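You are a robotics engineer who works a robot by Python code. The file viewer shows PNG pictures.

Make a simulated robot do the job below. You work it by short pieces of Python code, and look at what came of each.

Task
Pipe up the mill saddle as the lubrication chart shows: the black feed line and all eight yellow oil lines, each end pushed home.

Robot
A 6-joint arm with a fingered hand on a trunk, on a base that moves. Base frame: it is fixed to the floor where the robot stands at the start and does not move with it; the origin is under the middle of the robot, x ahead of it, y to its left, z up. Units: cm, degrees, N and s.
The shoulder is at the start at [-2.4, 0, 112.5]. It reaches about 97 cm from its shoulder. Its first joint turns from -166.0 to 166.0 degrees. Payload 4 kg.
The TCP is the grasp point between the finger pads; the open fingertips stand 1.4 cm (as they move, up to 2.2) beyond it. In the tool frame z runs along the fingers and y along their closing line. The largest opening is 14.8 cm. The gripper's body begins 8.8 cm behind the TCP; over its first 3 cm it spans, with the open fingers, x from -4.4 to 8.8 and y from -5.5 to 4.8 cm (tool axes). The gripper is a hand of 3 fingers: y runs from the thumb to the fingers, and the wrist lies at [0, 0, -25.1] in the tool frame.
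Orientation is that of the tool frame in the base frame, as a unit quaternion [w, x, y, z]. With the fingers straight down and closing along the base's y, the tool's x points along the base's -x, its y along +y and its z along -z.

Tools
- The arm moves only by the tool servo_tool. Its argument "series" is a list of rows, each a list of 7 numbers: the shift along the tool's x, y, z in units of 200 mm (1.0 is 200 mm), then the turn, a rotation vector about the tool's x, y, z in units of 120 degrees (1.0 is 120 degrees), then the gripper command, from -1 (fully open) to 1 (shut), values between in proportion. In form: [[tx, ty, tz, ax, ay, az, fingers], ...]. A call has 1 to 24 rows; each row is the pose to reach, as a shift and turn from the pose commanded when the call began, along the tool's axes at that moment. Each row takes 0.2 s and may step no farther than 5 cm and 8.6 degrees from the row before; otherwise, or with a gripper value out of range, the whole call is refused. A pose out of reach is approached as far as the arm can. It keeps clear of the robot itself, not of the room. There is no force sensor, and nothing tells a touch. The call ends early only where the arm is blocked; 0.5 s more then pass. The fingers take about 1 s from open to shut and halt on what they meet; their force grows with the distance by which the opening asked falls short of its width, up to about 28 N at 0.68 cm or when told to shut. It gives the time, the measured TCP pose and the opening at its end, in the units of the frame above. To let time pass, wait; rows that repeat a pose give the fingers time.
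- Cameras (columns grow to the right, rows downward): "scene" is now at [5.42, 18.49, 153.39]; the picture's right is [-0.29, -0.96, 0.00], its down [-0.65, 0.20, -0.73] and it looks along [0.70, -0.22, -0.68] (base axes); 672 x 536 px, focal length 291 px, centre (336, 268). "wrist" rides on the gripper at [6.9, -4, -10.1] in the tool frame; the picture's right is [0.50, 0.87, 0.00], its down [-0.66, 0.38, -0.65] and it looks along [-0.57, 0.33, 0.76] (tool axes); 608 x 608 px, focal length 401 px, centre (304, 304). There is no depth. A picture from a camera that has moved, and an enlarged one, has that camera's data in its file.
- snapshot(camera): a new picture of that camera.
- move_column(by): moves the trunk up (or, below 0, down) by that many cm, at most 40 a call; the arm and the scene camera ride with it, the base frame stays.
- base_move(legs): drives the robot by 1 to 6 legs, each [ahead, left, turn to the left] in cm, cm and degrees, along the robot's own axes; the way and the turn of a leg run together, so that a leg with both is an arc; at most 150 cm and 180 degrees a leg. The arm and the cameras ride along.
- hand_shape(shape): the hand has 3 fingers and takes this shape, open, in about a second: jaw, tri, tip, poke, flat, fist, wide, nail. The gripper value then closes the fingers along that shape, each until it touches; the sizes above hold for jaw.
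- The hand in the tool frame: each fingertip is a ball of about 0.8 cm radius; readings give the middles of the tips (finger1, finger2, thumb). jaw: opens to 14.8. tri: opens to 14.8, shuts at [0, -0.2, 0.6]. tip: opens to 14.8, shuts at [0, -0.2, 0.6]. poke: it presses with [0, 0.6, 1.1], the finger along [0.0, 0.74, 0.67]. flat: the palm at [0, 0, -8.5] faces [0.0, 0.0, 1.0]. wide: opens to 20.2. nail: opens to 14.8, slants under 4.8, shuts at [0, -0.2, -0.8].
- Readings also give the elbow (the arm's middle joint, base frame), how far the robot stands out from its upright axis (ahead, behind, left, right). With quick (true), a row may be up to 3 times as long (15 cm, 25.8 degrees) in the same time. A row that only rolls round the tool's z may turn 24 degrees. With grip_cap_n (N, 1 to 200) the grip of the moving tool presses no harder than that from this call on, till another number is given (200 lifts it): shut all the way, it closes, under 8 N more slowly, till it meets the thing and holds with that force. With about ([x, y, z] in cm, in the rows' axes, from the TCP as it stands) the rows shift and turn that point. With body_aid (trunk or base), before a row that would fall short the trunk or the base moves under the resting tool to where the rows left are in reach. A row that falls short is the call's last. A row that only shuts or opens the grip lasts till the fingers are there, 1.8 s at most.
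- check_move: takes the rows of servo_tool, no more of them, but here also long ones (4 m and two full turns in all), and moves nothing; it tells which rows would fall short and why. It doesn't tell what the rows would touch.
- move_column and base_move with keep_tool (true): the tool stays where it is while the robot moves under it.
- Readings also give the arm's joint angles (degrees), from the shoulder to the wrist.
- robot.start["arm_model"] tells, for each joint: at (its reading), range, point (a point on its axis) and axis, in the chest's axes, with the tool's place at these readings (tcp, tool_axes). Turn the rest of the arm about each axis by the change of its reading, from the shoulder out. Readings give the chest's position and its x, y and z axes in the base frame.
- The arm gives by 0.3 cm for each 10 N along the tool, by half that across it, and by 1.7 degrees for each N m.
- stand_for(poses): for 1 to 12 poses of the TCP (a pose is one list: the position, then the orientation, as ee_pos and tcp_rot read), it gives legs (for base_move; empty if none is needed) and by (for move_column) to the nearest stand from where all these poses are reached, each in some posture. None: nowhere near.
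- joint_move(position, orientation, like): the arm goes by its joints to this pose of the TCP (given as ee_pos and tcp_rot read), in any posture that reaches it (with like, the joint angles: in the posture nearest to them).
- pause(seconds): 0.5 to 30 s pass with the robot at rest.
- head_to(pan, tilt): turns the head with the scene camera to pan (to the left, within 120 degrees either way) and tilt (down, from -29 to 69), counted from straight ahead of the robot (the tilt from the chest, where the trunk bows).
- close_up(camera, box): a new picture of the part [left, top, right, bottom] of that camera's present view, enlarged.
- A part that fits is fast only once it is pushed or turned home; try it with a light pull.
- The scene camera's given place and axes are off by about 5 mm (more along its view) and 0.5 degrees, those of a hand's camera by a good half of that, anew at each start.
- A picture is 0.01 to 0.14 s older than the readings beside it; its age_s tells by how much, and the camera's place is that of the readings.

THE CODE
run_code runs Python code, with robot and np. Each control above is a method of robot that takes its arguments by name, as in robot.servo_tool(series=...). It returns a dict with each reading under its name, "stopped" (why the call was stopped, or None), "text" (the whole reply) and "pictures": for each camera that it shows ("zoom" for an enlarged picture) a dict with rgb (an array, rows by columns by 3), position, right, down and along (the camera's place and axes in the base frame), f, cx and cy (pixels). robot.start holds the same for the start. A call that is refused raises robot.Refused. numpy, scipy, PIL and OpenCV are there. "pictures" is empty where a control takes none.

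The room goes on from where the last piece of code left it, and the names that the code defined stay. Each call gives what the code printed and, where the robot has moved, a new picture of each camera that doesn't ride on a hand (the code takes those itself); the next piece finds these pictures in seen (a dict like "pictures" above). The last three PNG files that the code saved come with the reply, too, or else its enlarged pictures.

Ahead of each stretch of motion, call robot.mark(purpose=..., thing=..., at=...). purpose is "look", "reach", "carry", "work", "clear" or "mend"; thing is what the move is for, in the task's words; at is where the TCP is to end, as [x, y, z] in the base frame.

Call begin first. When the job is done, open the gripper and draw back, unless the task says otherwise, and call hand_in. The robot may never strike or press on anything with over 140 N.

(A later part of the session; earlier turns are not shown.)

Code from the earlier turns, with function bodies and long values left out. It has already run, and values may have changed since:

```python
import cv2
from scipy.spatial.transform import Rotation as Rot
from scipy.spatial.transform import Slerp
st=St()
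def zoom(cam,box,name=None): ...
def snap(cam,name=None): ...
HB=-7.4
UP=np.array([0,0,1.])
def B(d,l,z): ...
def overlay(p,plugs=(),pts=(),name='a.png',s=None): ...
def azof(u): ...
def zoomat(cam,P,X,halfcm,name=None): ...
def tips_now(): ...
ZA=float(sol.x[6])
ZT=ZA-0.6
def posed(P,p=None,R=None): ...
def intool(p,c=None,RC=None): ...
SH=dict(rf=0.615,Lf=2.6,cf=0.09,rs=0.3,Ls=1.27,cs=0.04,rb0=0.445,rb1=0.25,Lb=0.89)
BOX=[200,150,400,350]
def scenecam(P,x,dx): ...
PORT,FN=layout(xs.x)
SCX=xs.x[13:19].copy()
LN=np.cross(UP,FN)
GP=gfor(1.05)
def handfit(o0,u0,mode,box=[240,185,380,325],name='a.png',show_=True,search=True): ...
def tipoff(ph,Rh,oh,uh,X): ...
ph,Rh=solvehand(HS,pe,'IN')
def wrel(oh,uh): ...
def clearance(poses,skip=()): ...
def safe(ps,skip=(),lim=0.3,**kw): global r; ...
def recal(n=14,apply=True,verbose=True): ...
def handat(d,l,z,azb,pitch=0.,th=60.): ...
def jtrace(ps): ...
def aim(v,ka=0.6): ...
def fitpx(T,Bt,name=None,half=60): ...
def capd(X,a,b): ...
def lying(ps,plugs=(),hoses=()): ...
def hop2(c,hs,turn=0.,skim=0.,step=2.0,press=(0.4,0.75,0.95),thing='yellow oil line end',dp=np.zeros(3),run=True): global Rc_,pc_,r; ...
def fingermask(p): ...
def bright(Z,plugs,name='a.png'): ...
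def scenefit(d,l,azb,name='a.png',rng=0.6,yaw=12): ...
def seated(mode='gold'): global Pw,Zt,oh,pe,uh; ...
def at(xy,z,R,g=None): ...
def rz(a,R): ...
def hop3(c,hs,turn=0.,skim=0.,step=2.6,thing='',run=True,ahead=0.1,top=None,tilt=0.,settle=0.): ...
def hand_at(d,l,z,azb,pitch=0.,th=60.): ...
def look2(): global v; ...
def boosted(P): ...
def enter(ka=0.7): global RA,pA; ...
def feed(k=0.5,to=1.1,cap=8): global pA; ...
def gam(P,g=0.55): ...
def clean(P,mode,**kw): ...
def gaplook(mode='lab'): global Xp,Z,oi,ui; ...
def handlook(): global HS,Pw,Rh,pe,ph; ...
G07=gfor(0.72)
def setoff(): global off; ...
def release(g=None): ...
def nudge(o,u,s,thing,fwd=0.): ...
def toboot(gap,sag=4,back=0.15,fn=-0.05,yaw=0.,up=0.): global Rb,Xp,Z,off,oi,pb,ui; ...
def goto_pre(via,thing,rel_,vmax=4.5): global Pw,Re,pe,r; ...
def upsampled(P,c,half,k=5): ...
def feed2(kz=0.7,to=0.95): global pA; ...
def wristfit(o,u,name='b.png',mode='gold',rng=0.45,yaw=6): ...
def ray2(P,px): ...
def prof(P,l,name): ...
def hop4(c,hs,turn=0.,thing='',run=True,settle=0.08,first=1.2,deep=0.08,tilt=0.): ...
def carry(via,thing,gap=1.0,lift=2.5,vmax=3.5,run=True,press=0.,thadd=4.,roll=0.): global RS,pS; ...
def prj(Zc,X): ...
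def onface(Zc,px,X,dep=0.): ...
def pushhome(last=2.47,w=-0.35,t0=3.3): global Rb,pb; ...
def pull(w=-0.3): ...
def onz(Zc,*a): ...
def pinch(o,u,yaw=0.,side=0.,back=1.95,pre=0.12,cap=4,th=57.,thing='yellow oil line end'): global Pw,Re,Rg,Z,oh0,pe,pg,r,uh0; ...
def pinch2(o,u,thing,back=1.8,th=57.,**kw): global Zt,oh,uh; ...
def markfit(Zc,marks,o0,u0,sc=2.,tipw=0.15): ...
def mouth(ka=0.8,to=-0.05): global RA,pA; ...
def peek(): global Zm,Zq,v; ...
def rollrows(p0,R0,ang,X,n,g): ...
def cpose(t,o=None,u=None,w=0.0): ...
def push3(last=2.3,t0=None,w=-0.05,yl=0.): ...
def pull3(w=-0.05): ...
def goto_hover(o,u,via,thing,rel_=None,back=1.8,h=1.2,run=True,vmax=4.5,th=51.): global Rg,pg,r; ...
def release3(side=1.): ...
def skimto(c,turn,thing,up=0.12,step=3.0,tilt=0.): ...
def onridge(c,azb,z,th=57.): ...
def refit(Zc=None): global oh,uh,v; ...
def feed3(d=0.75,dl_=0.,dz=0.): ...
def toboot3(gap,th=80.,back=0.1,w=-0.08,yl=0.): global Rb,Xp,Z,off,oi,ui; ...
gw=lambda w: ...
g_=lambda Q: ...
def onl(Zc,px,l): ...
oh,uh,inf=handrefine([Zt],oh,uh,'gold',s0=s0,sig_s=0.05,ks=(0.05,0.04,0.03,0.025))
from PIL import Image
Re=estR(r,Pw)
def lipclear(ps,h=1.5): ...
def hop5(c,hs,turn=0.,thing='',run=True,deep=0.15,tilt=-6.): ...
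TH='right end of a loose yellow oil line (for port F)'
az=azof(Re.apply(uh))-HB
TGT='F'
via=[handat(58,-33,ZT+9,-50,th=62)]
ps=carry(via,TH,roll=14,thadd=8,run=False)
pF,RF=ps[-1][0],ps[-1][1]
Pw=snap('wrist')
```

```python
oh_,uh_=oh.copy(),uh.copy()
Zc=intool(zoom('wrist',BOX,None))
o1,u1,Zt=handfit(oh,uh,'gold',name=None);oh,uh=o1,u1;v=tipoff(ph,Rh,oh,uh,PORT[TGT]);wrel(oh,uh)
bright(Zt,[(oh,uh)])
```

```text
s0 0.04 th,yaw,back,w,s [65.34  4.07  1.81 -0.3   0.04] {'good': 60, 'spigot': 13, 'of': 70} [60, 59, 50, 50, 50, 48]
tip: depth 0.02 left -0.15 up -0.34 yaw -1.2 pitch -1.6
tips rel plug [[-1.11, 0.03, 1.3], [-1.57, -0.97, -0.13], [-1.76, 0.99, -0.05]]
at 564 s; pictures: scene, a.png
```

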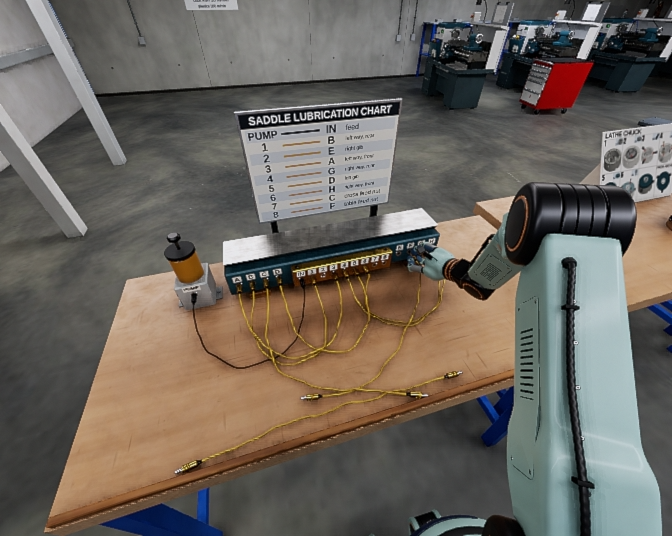

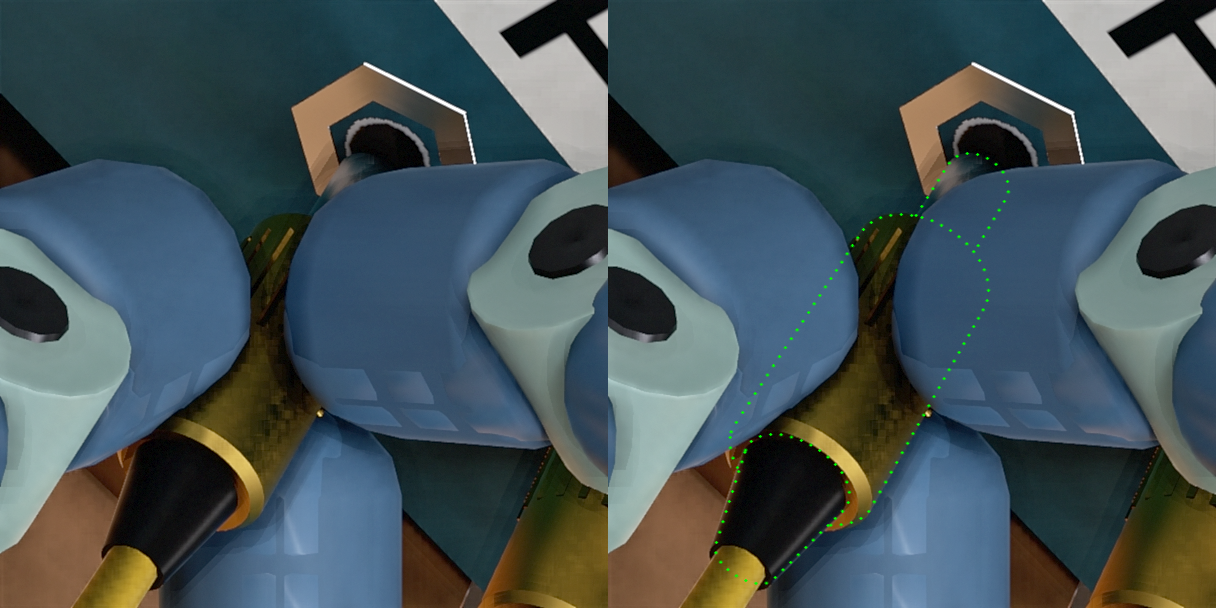

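```python
print(BOX)
Z0=zoom('wrist',[250,200,370,320],None);Zm=intool(Z0);Zq=posed(Z0,ph,Rh)
im=np.clip((np.asarray(Z0['rgb'])/255.)**0.5*300,0,255).astype(np.uint8);im=cv2.resize(im,None,fx=2,fy=2,interpolation=cv2.INTER_CUBIC)
Image.fromarray(im).save('a.png');print(tips_now().round(2))
```

```text
[200, 150, 400, 350]
[[ 0.88  0.52  0.48]
 [-0.92  0.65  0.58]
 [ 0.06 -1.05  0.51]]
at 564 s; pictures: scene, a.png
```

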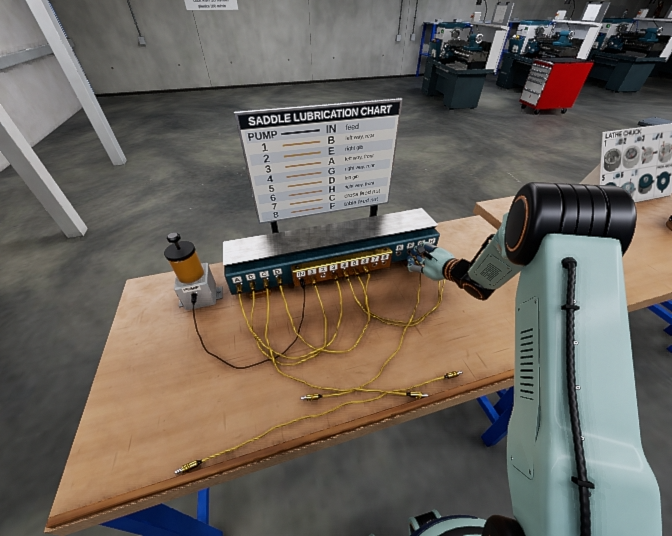

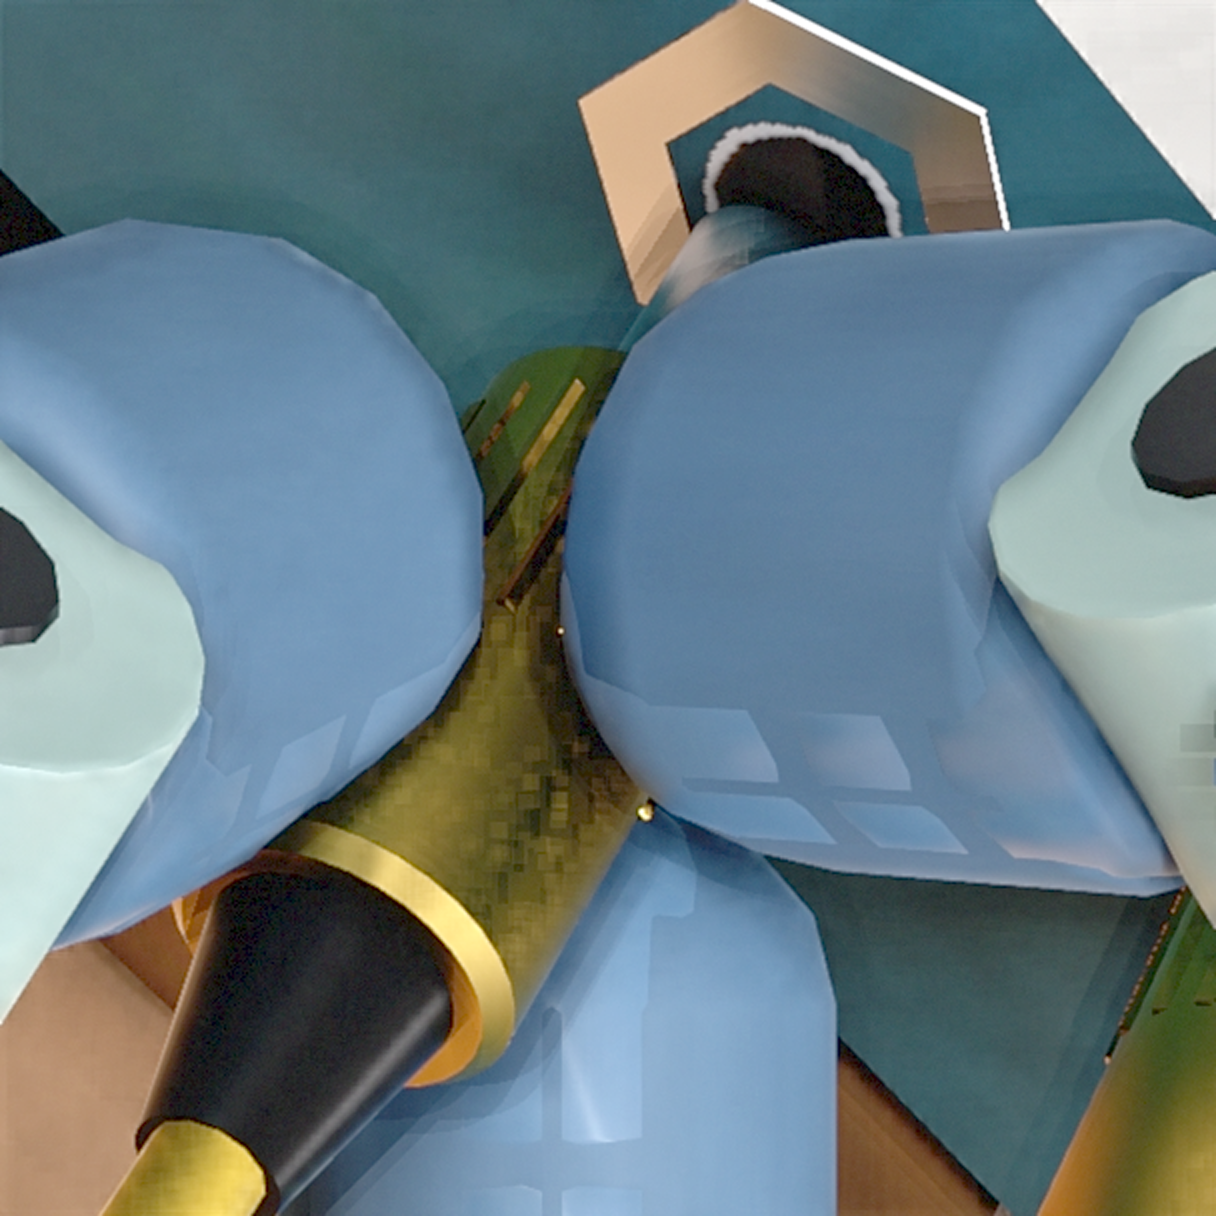

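```python
marks={0:[(690,235),(712,212),(745,205),(780,214),(812,238),(655,298),(630,335)],
1:[(500,375),(530,353),(565,345),(600,348),(172,905),(190,950),(420,1087),(470,1075),(508,1042),(560,945),(620,840)],
2:[(136,1138),(160,1055),(195,950),(280,1208),(350,1140),(430,1060)]}
for tw in (1.0,0.3,0.15):
    o1,u1=markfit(Zm,marks,oh,uh,sc=2,tipw=tw);v=tipoff(ph,Rh,o1,u1,PORT[TGT]);wrel(o1,u1)
o1,u1=markfit(Zm,marks,oh,uh,sc=2,tipw=0.3)
bright(Zm,[(o1,u1)])
```

```text
[65.52  4.47  1.62 -0.46 -0.1 ] [0.2, 0.1, 0.1, -0.1, -0.4, -1.4, -1.0, -0.3, 0.9, 0.9, 0.1, 0.4, 0.1, 0.7, -0.3, -0.1, -1.1, -1.1, -0.5, 0.0, -0.4, 0.3, 0.4, -0.0, -0.1, -0.1, -0.4]
tip: depth -0.18 left -0.07 up -0.16 yaw -1.6 pitch -1.8
tips rel plug [[-0.91, -0.09, 1.14], [-1.36, -1.1, -0.3], [-1.56, 0.86, -0.21]]
[65.5   4.45  1.62 -0.46 -0.09] [0.2, 0.1, 0.0, -0.1, -0.4, -1.4, -1.0, -0.3, 0.9, 1.0, 0.1, 0.4, 0.1, 0.7, -0.3, -0.1, -1.1, -1.1, -0.5, 0.0, -0.4, 0.3, 0.4, -0.0, -0.3, -0.4, -1.2]
tip: depth -0.18 left -0.07 up -0.16 yaw -1.6 pitch -1.8
tips rel plug [[-0.91, -0.09, 1.14], [-1.36, -1.09, -0.3], [-1.57, 0.86, -0.21]]
[65.48  4.43  1.62 -0.45 -0.09] [0.2, 0.1, 0.0, -0.1, -0.4, -1.4, -1.0, -0.3, 1.0, 1.0, 0.2, 0.4, 0.1, 0.7, -0.3, -0.0, -1.0, -1.1, -0.5, 0.0, -0.4, 0.3, 0.4, -0.0, -0.6, -0.7, -2.4]
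tip: depth -0.17 left -0.07 up -0.16 yaw -1.5 pitch -1.8
tips rel plug [[-0.91, -0.09, 1.14], [-1.36, -1.09, -0.3], [-1.57, 0.86, -0.2]]
[65.5   4.45  1.62 -0.46 -0.09] [0.2, 0.1, 0.0, -0.1, -0.4, -1.4, -1.0, -0.3, 0.9, 1.0, 0.1, 0.4, 0.1, 0.7, -0.3, -0.1, -1.1, -1.1, -0.5, 0.0, -0.4, 0.3, 0.4, -0.0, -0.3, -0.4, -1.2]
at 564 s; pictures: scene, a.png
```

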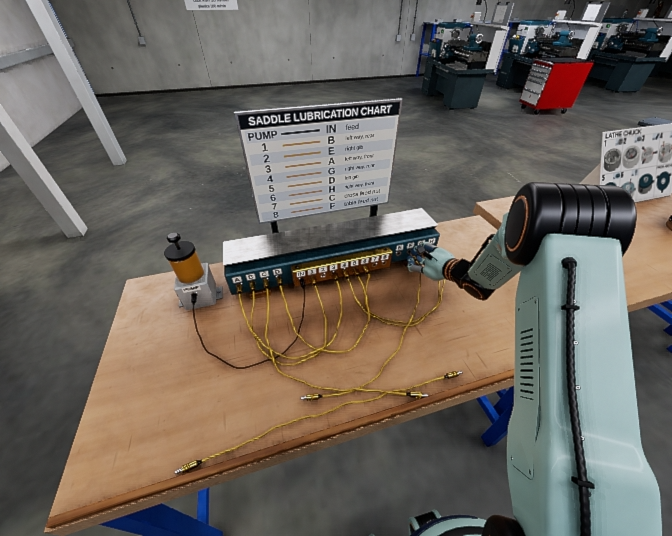

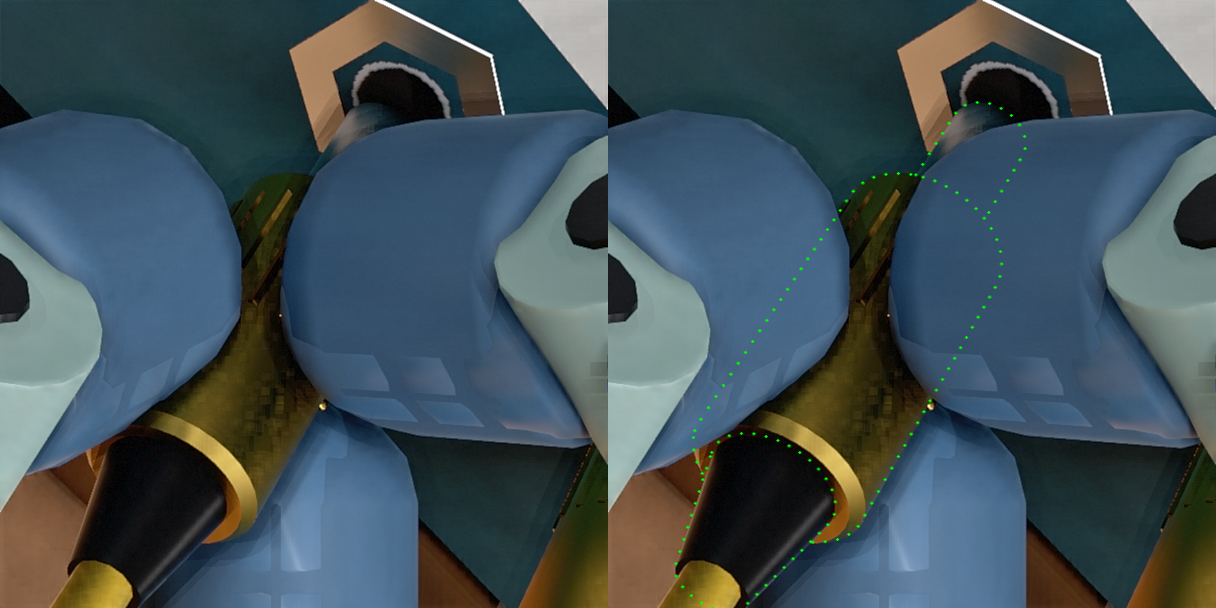

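```python
oh,uh=o1,u1;v=tipoff(ph,Rh,oh,uh,PORT[TGT]);pA,RA=aim(v,0.9)
safe([(pA-FN*0.1+UP*0.02,RA,GP),(pA+UP*0.02,RA,GP)],lim=-0.3);peek()
```

```text
tip: depth -0.18 left -0.07 up -0.16 yaw -1.6 pitch -1.8
rows 2 max joint step 2.5 end [ 33.  47.  97. -57. -51. 105.]
clear {'saddle': (1.18, 1, 0), 'plugG': (0.62, 1, 14)}
t 565.3 pos [78.82, -31.0, 94.11] w 1.03 tips [[0.9, 0.43, 0.51], [-0.96, 0.59, 0.56], [0.04, -1.23, 0.54]] j [33.0, 46.7, 0.0, 97.5, -57.2, -51.0, 104.3] stop None
  err [-0.1   0.17 -0.08] [-0.16 -0.14  0.16]
dp [0.06 0.15 0.07] dr [ 0.02 -0.02  0.01] res [-0.0, -0.1]
['E'] lag [-0.08  0.17  0.01] width 1.03
tip: depth -0.08 left -0.13 up -0.02 yaw -0.2 pitch -0.2
bore px [[384. 123.]] tip px [[389. 145.]]
at 566 s; pictures: scene, a.png
```

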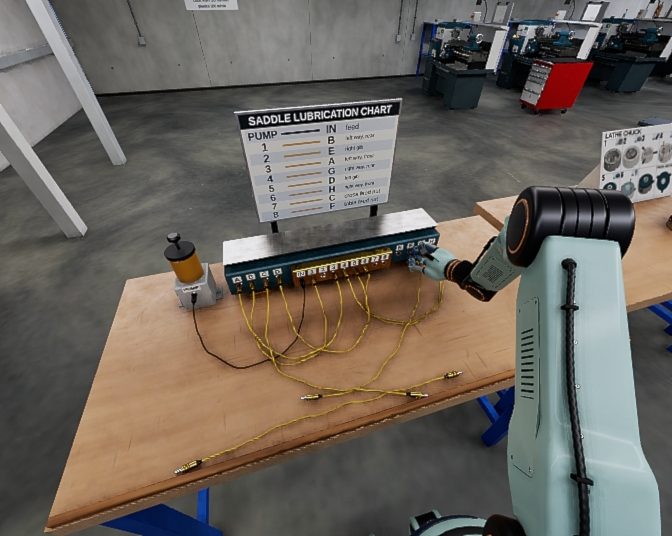

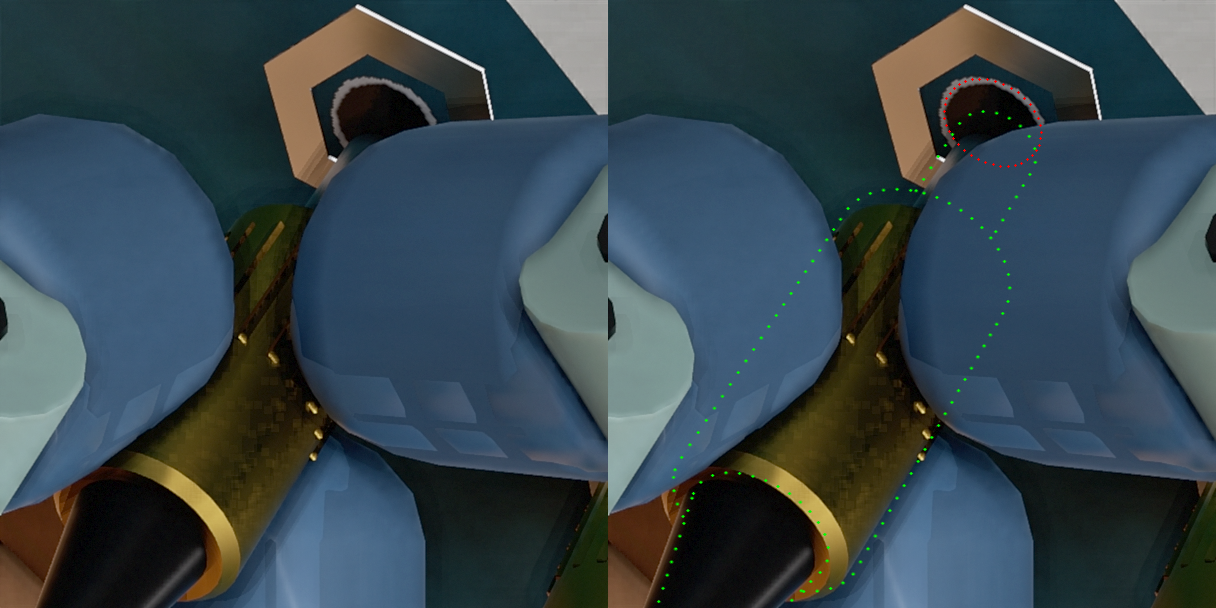

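```python
Z0=zoom('wrist',[245,200,365,320],None);Zm=intool(Z0);Zq=posed(Z0,ph,Rh)
im=np.clip((np.asarray(Z0['rgb'])/255.)**0.5*300,0,255).astype(np.uint8);im=cv2.resize(im,None,fx=2,fy=2,interpolation=cv2.INTER_CUBIC)
Image.fromarray(im).save('a.png');print(tips_now().round(2));print(prj(Zq,PORT[TGT])*2)
Pw=snap('wrist');Image.fromarray(np.asarray(Pw['rgb']).astype(np.uint8)).save('b.png')
```

```text
[[ 0.98  0.55  0.49]
 [-1.01  0.61  0.6 ]
 [ 0.02 -1.18  0.6 ]]
[[806.24 226.26]]
at 566 s; pictures: scene, a.png, b.png
```

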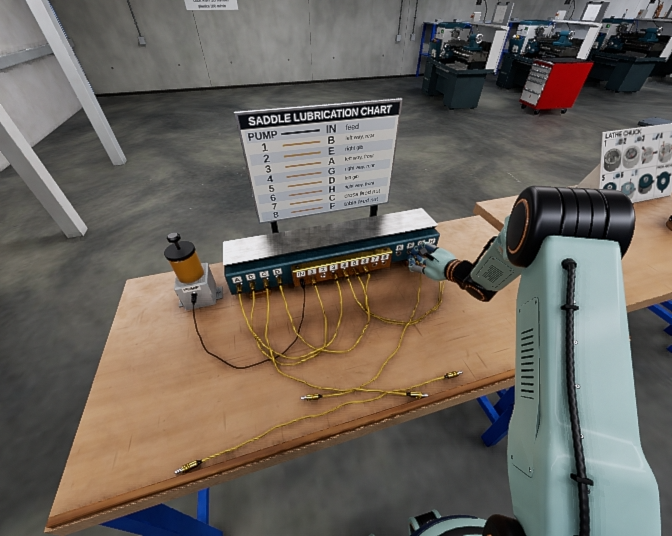

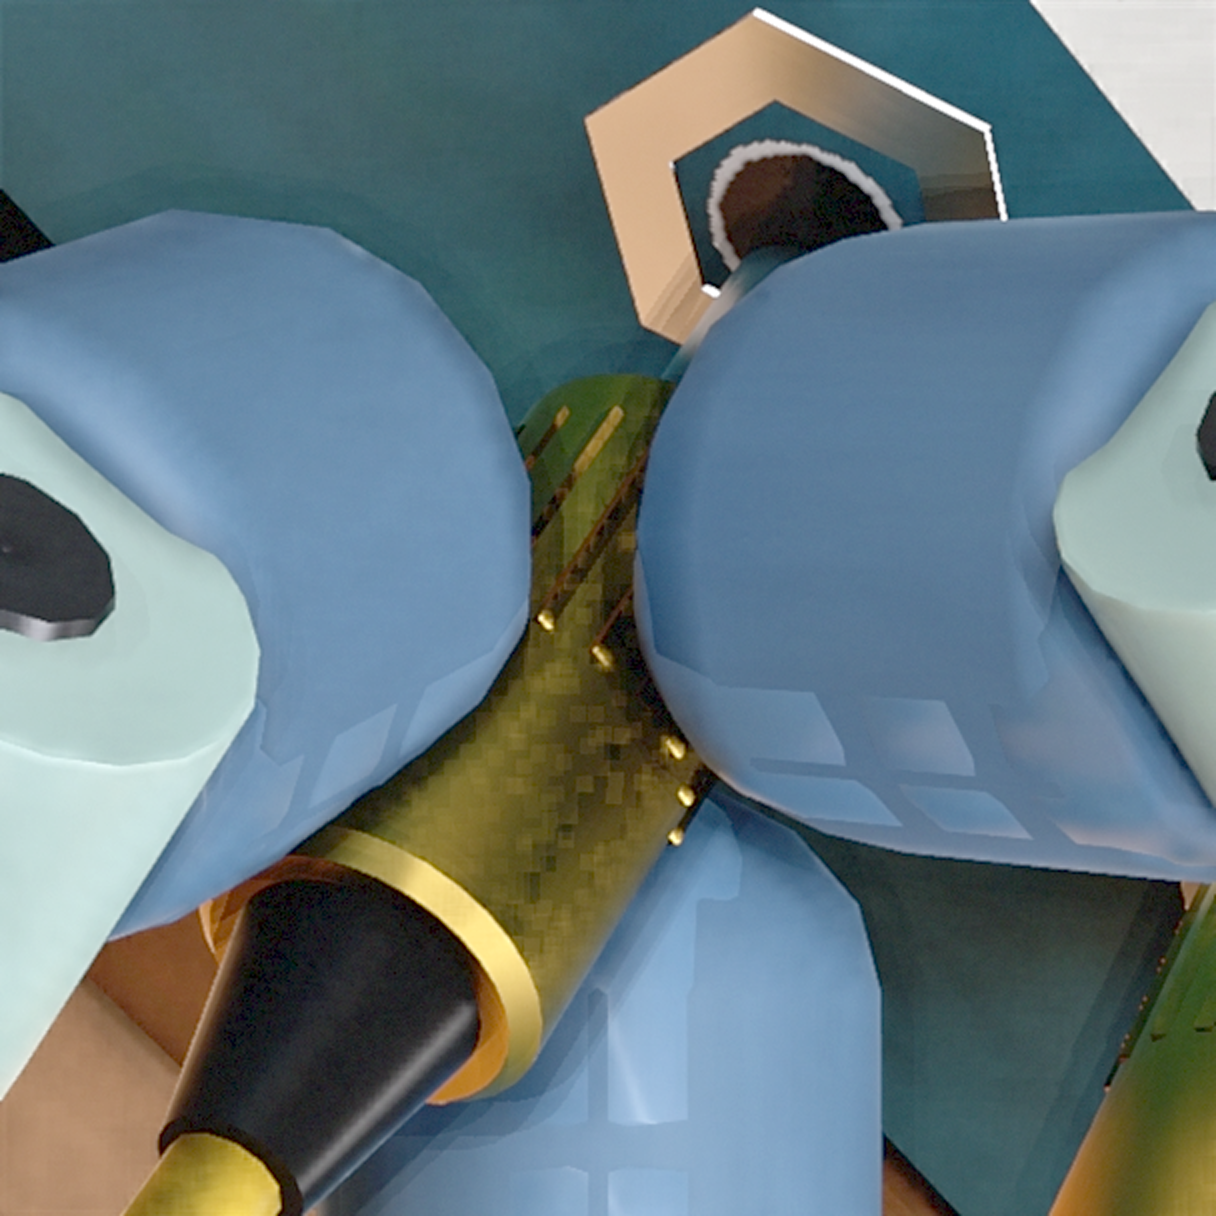

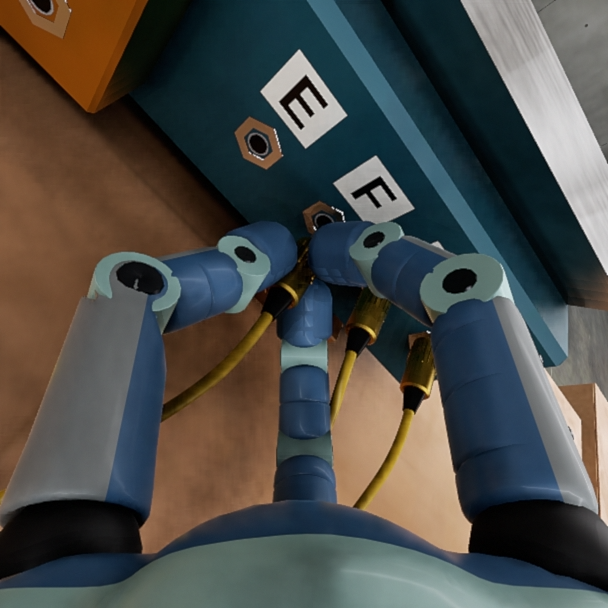

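```python
marks={0:[(716,298),(742,260),(765,248),(795,248),(680,350),(665,372)],
1:[(535,408),(565,384),(600,374),(640,375),(200,908),(213,950),(445,1103),(500,1090),(535,1062),(590,965),(650,862)],
2:[(160,1145),(182,1070),(218,965),(312,1207),(380,1145),(455,1075)]}
o1,u1=markfit(Zm,marks,oh,uh,sc=2,tipw=0.3);v=tipoff(ph,Rh,o1,u1,PORT[TGT]);wrel(o1,u1)
bright(Zm,[(o1,u1)])
```

```text
[66.47  6.84  1.5  -0.44 -0.1 ] [-0.3, 0.2, 0.0, -0.3, -0.2, -0.3, -0.5, 0.3, 0.5, 0.2, 0.2, -0.1, 0.3, -0.2, 0.4, -0.8, -1.6, -0.4, 0.0, 0.3, 0.4, 0.4, -0.1, 0.0, -0.3, -0.8]
tip: depth -0.19 left -0.21 up -0.11 yaw -2.3 pitch -1.7
tips rel plug [[-0.78, -0.07, 1.25], [-1.22, -1.09, -0.4], [-1.46, 0.96, -0.29]]
at 566 s; pictures: scene, a.png
```

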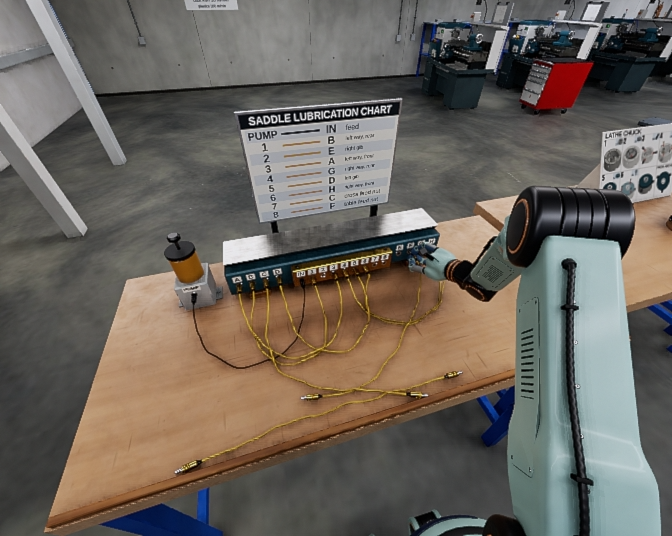

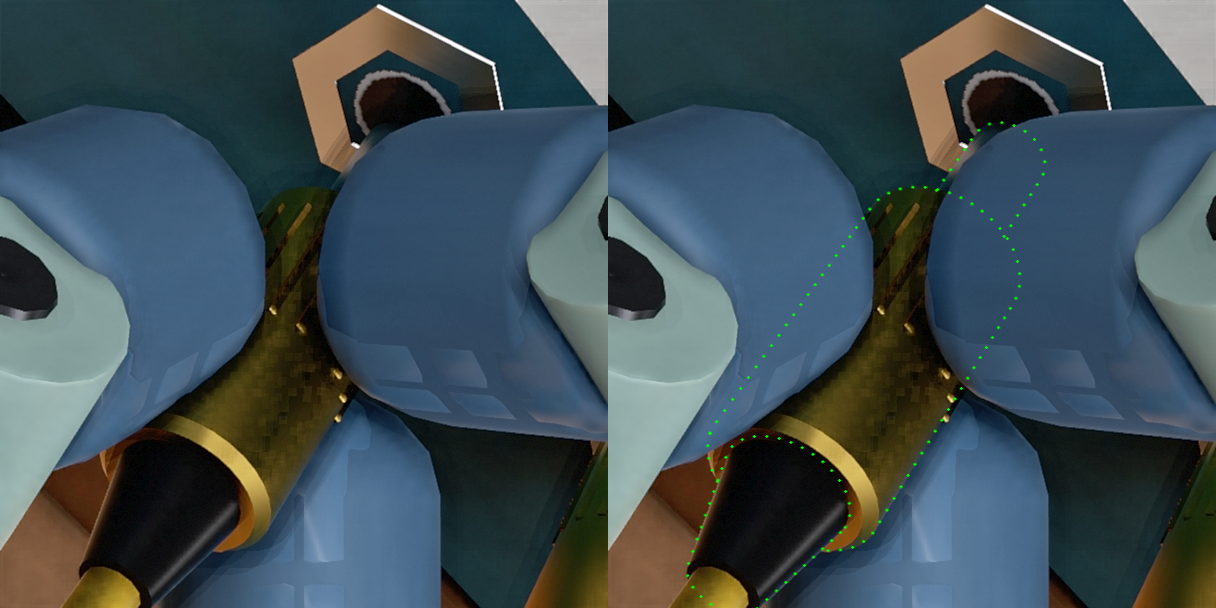

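```python
oh,uh=o1,u1;pA,RA=aim(v,0.9);ray=PORT[TGT]-Zq['position'];ray/=ray@FN;print((ray@np.c_[FN,LN,UP]).round(2))
ex=LN*0.04+UP*0.03
safe([(pA+ex+ray*k,RA,GP) for k in (-0.36,-0.18,0.04)],lim=-0.3);peek()
```

```text
[ 1.   -0.34 -0.85]
rows 3 max joint step 2.2 end [ 33.  48.  96. -59. -53. 105.]
clear {'saddle': (0.98, 2, 0), 'plugG': (0.5, 2, 15), 'table': (2.98, 2, 0)}
t 566.7 pos [79.01, -31.05, 94.04] w 0.82 tips [[1.06, 0.49, 0.58], [-1.08, 0.62, 0.54], [-0.04, -1.18, 0.53]] j [33.6, 47.8, 0.0, 96.2, -58.7, -53.4, 104.3] stop None
  err [-0.14  0.01 -0.18] [-0.11 -0.22 -0.04]
dp [0.05 0.16 0.06] dr [ 0.02 -0.01  0.02] res [-0.0, -0.1]
['E'] lag [-0.11  0.07  0.04] width 0.82
tip: depth 0.00 left -0.08 up 0.03 yaw -0.2 pitch -0.2
bore px [[373. 161.]] tip px [[383. 168.]]
at 567 s; pictures: scene, a.png
```

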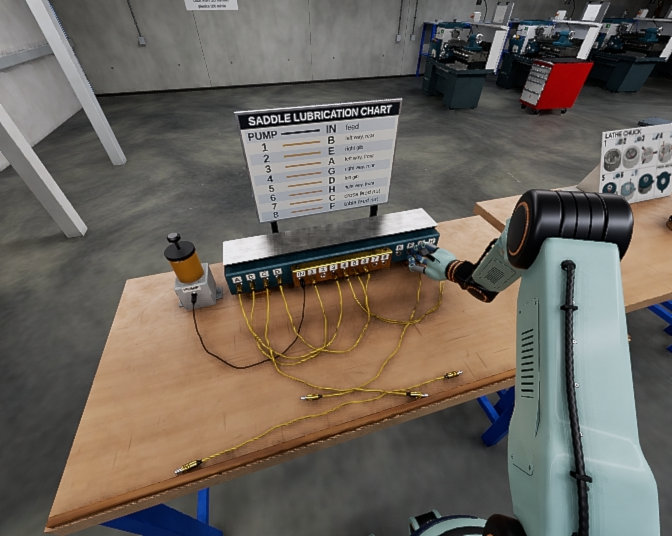

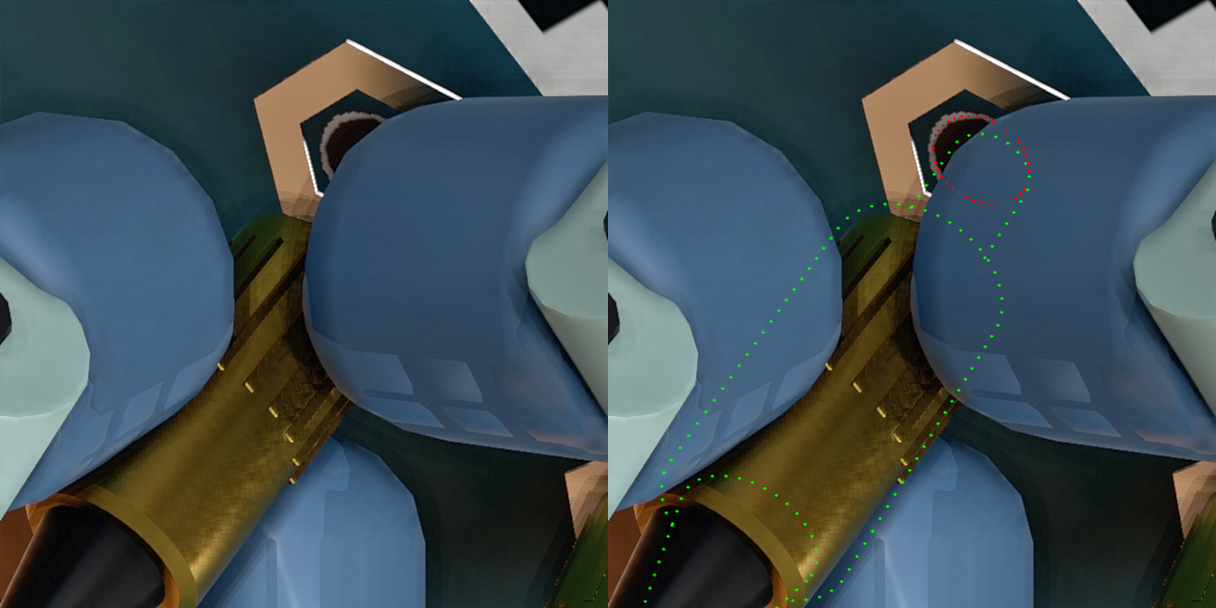

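```python
Z0=zoom('wrist',[225,195,365,335],None);Zm=intool(Z0);Zq=posed(Z0,ph,Rh)
im=np.clip((np.asarray(Z0['rgb'])/255.)**0.5*300,0,255).astype(np.uint8);im=cv2.resize(im,None,fx=2,fy=2,interpolation=cv2.INTER_CUBIC)
Image.fromarray(im).save('a.png');print(tips_now().round(2));print(prj(Zq,PORT[TGT])*2)
Pw=snap('wrist');Image.fromarray(np.asarray(Pw['rgb']).astype(np.uint8)).save('b.png')
Ps=snap('scene');Zs=zoomat('scene',Ps,PORT[TGT]-FN*3,7,None);Image.fromarray(np.clip((np.asarray(Zs['rgb'])/255.)**0.7*280,0,255).astype(np.uint8)).save('c.png')
```

```text
[[ 1.1   0.54  0.64]
 [-1.05  0.62  0.62]
 [ 0.11 -1.13  0.66]]
[[846.63 296.42]]
at 567 s; pictures: scene, a.png, b.png, c.png
```

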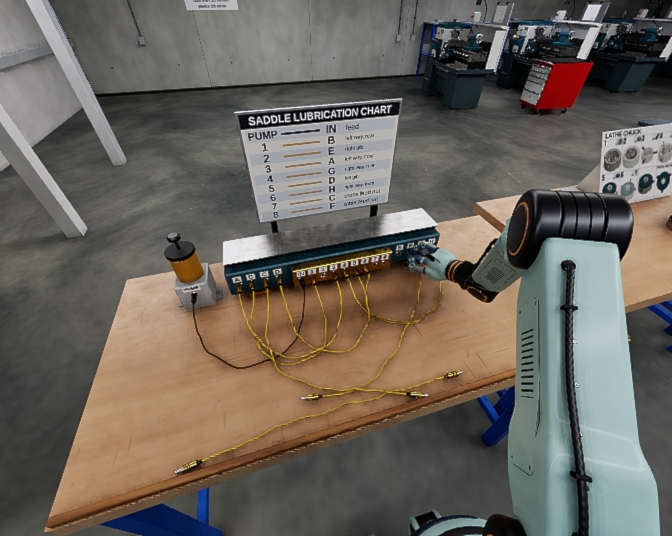

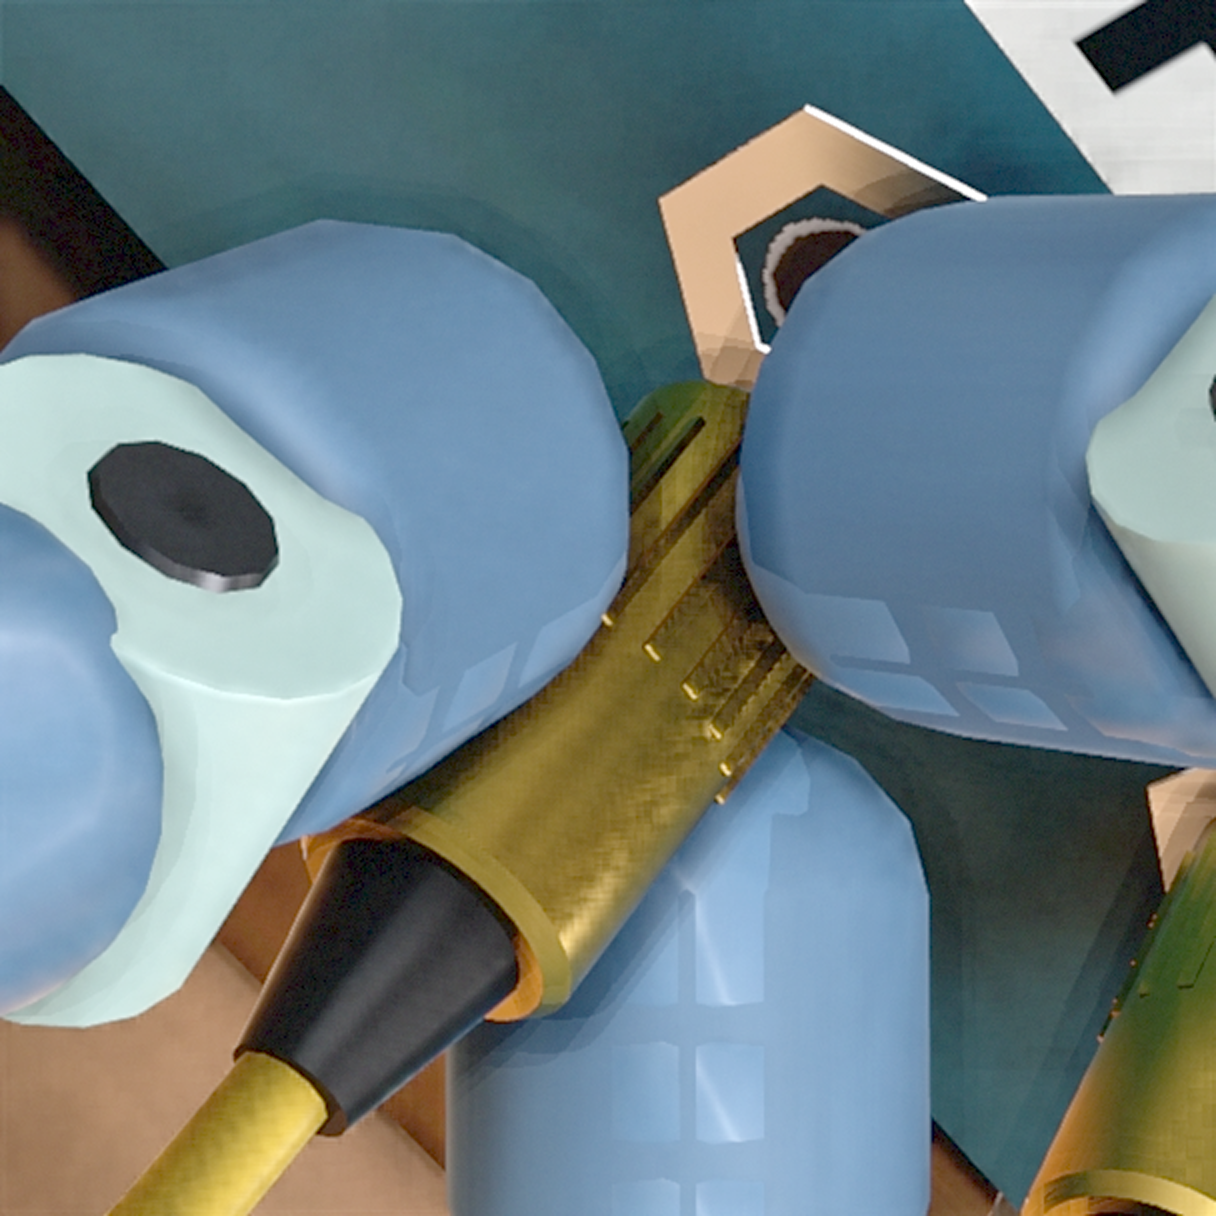

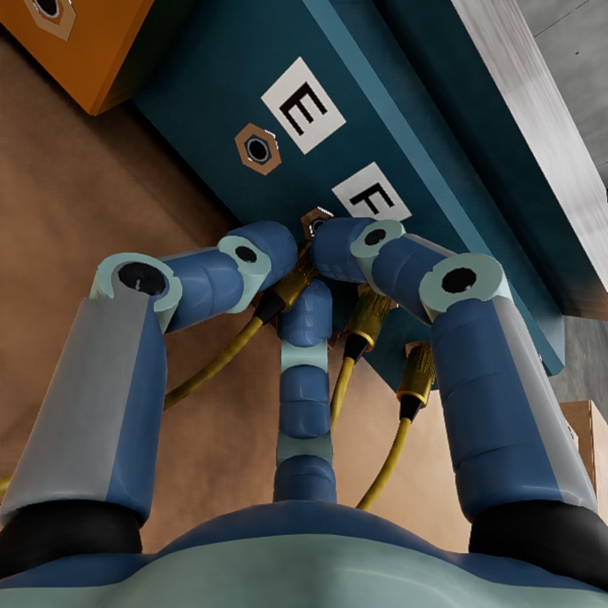

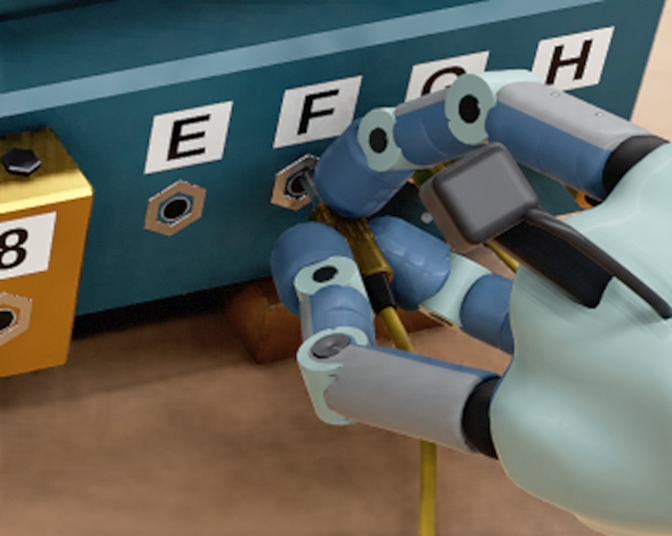

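```python
marks={1:[(635,410),(665,386),(700,380),(735,387),(302,845),(310,880),(500,1021),(545,1016),(572,990),(630,915),(700,820)],
2:[(234,1055),(268,980),(312,885),(338,1134),(400,1088),(480,1020)]}
o1,u1=markfit(Zm,marks,oh,uh,sc=2,tipw=0.3);v=tipoff(ph,Rh,o1,u1,PORT[TGT]);wrel(o1,u1)
Zs=scenecam(zoomat('scene',Ps,PORT[TGT]-FN*1,3,None),SCX,0)
im=np.clip((np.asarray(Zs['rgb'])/255.)**0.6*290,0,255).astype(np.uint8)
print(im.shape,prj(Zs,PORT['F']),prj(Zs,PORT['E']))
q=dict(Zs);q['rgb']=im.copy();im2=np.asarray(overlay(q,[(ph+Rh.apply(o1),Rh.apply(u1))],name=None)).copy()
a=np.linspace(0,2*np.pi,30)
for n in 'EF':
    for x,y in prj(Zs,PORT[n]+0.36*(np.outer(np.cos(a),LN)+np.outer(np.sin(a),UP))): cv2.circle(im2,(int(x),int(y)),1,(255,0,0),-1)
Image.fromarray(np.hstack([im,im2])).save('c.png');bright(Zm,[(o1,u1)])
```

```text
[57.45  5.06  1.45 -0.34 -0.07] [-0.3, 0.1, 0.4, -0.0, 0.0, 0.4, 0.7, 0.2, -0.5, 0.1, -0.1, -0.3, -0.3, -0.1, -0.5, 0.3, -0.5, -0.1, -0.3, -0.8]
tip: depth -0.14 left -0.12 up 0.35 yaw -0.7 pitch 8.9
tips rel plug [[-0.3, 0.04, 1.22], [-1.18, -1.09, -0.37], [-1.26, 0.99, -0.16]]
(536, 672, 3) [[336.1 219.2]] [[166.81 253.47]]
at 567 s; pictures: scene, c.png, a.png
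```

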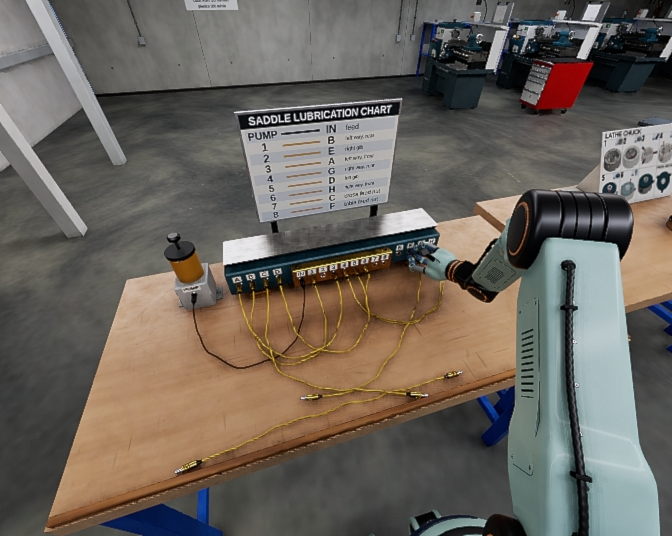

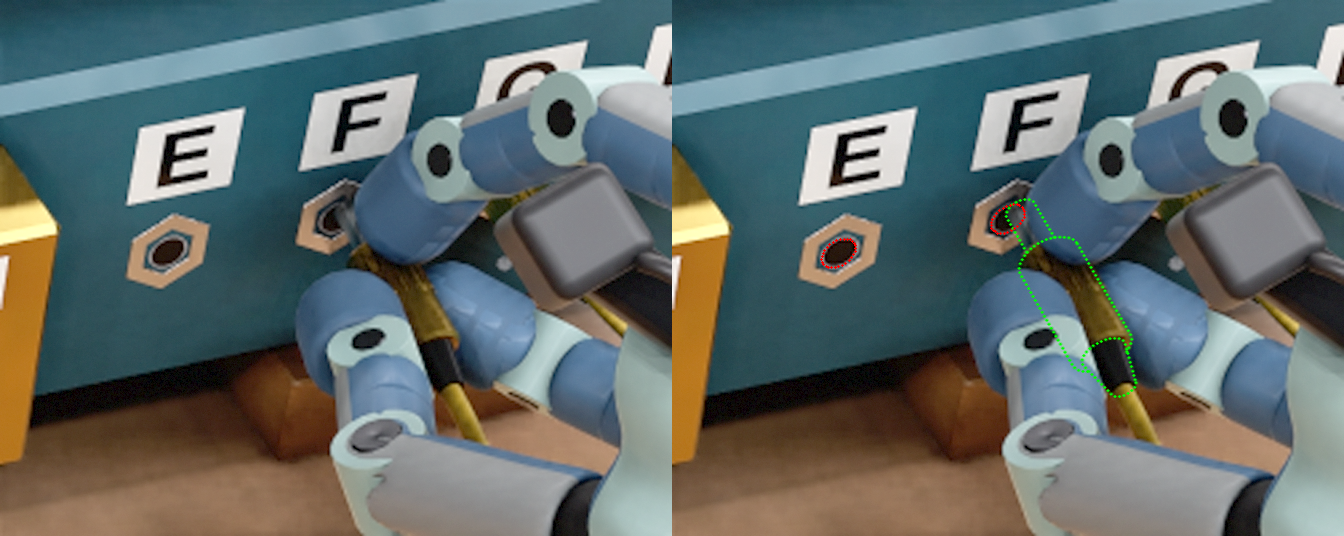

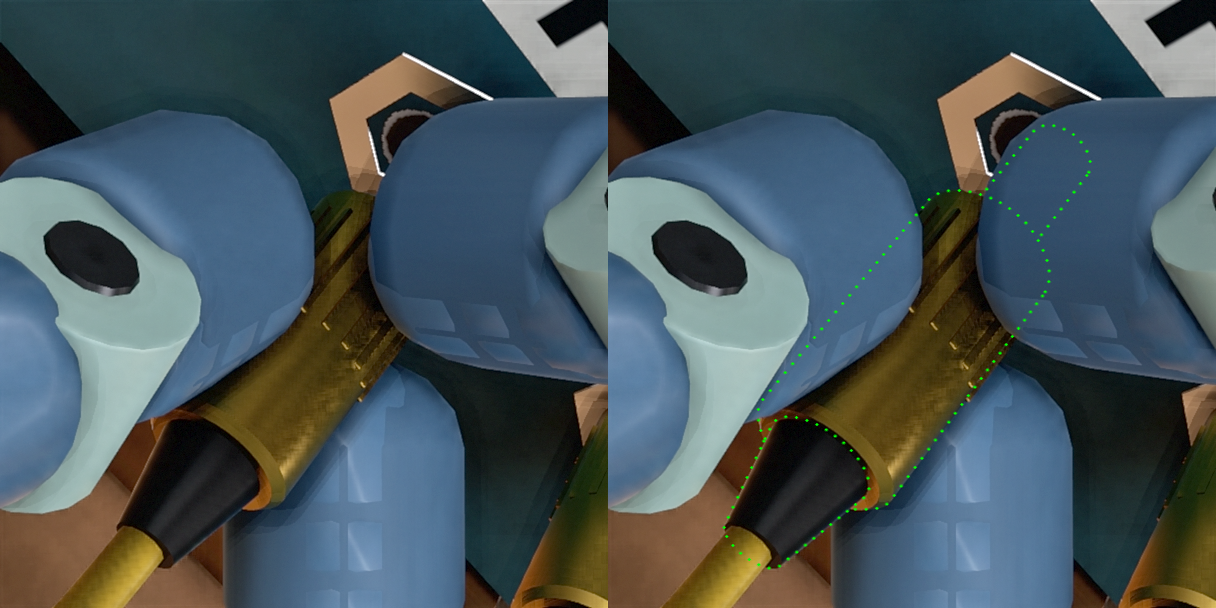

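```python
def scenezoom(name='c.png',plug=None):
    global Zs
    Ps=snap('scene');Zs=scenecam(zoomat('scene',Ps,PORT[TGT]-FN*1,3,None),SCX,0);c=prj(Zs,PORT[TGT])[0];x0,y0=int(c[0]-70),int(c[1]-50)
    im=np.clip((np.asarray(Zs['rgb'])/255.)**0.55*300,0,255).astype(np.uint8)[y0:y0+200,x0:x0+200];im=cv2.resize(im,None,fx=3,fy=3,interpolation=cv2.INTER_CUBIC)
    q=dict(Zs);q['rgb']=im.copy();q['f']=Zs['f']*3;q['cx']=(Zs['cx']-x0)*3;q['cy']=(Zs['cy']-y0)*3
    im2=np.asarray(overlay(q,[plug],name=None)).copy() if plug else im.copy();a=np.linspace(0,2*np.pi,30)
    for x,y in prj(q,PORT[TGT]+0.36*(np.outer(np.cos(a),LN)+np.outer(np.sin(a),UP))): cv2.circle(im2,(int(x),int(y)),1,(255,0,0),-1)
    Image.fromarray(np.hstack([im,im2])).save(name);print('bore px',prj(q,PORT[TGT]).round(0),'axes',[(prj(q,PORT[TGT]+e)-prj(q,PORT[TGT]))[0].round(0).tolist() for e in (FN,LN,UP)]);return q
qs=scenezoom(plug=(ph+Rh.apply(o1),Rh.apply(u1)))
print('wrist: tip px',prj(Zm,o1+u1*SH['Ls']),'bore',prj(Zq,PORT[TGT]),'axes',[(prj(Zq,PORT[TGT]+e)-prj(Zq,PORT[TGT]))[0].round(0).tolist() for e in (FN,LN,UP)])
```

```text
bore px [[210. 151.]] axes [[-69.0, -91.0], [-137.0, 28.0], [26.0, -117.0]]
wrist: tip px [[453.83 151.24]] bore [[423.32 148.21]] axes [[40.0, -60.0], [-72.0, -87.0], [82.0, -46.0]]
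at 567 s; pictures: c.png
```

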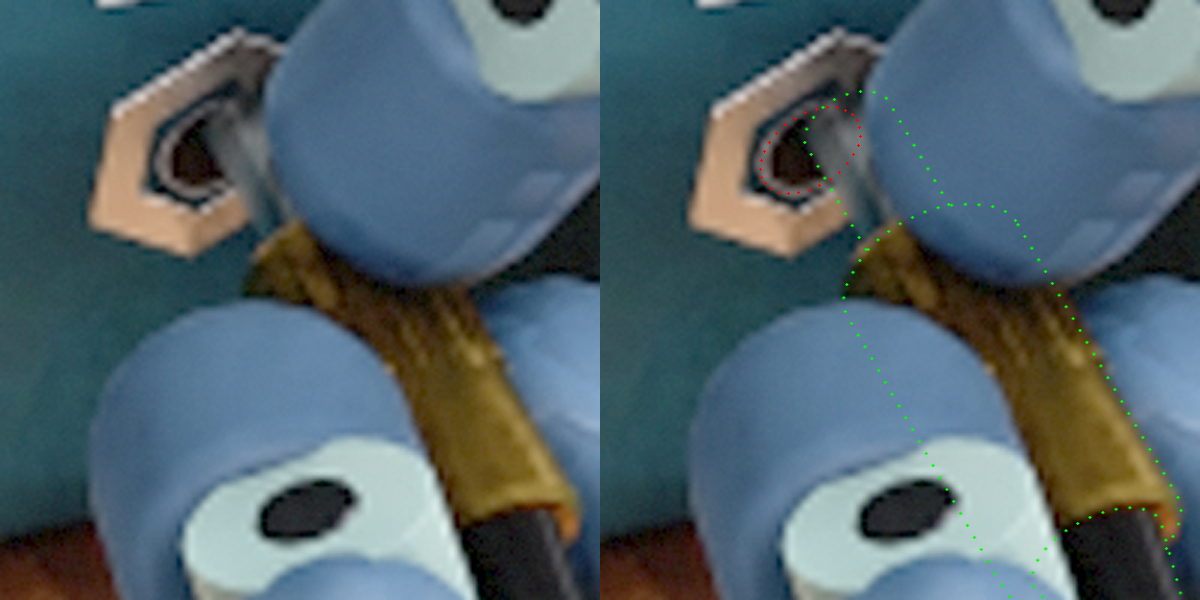

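```python
oh,uh=o1+Rh.inv().apply(ray)*0.13,u1
v=np.array([-0.05,-0.19,0.19,-0.7,8.9]);pA,RA=aim(v,0.85);S=Slerp([0,1],Rot.concatenate([st.R,RA]))
robot.mark(purpose='mend',thing='yellow oil line end caught on the rim of port F',at=pA.tolist())
safe([(st.p-FN*0.35,st.R,GP),((st.p+pA)/2-FN*0.45,S(0.6),GP),(pA-FN*0.3,RA,GP)],lim=-0.3)
handlook();v=tipoff(ph,Rh,oh,uh,PORT[TGT])
def bigzoom(box=[225,195,365,335],name='a.png'):
    global Zm,Zq
    Z0=zoom('wrist',box,None);Zm=intool(Z0);Zq=posed(Z0,ph,Rh)
    im=np.clip((np.asarray(Z0['rgb'])/255.)**0.5*300,0,255).astype(np.uint8);im=cv2.resize(im,None,fx=2,fy=2,interpolation=cv2.INTER_CUBIC)
    Image.fromarray(im).save(name);print('bore px',(prj(Zq,PORT[TGT])*2).round(0),'tip px',(prj(Zm,oh+uh*SH['Ls'])*2).round(0))
bigzoom();qs=scenezoom(plug=(ph+Rh.apply(oh),Rh.apply(uh)))
```

```text
rows 3 max joint step 6.0 end [ 33.  45.  94. -69. -45. 116.]
clear {'saddle': (1.07, 2, 0), 'plugG': (0.64, 2, 15)}
t 567.8 pos [78.87, -30.93, 94.39] w 0.81 tips [[1.07, 0.52, 0.62], [-1.1, 0.8, 0.56], [-0.04, -1.18, 0.53]] j [33.1, 45.1, 0.0, 94.6, -68.5, -45.8, 115.2] stop None
  err [-0.1  -0.05 -0.02] [ 0.14 -0.02 -0.1 ]
dp [0.05 0.15 0.05] dr [ 0.02 -0.01  0.02] res [-0.0, -0.1]
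['E'] lag [-0.09  0.06  0.05] width 0.81
tip: depth -0.24 left 0.02 up 0.05 yaw -0.1 pitch 1.4
bore px [[926. 279.]] tip px [[907. 303.]]
bore px [[210. 152.]] axes [[-69.0, -91.0], [-137.0, 28.0], [26.0, -117.0]]
at 568 s; pictures: scene, a.png, c.png
```

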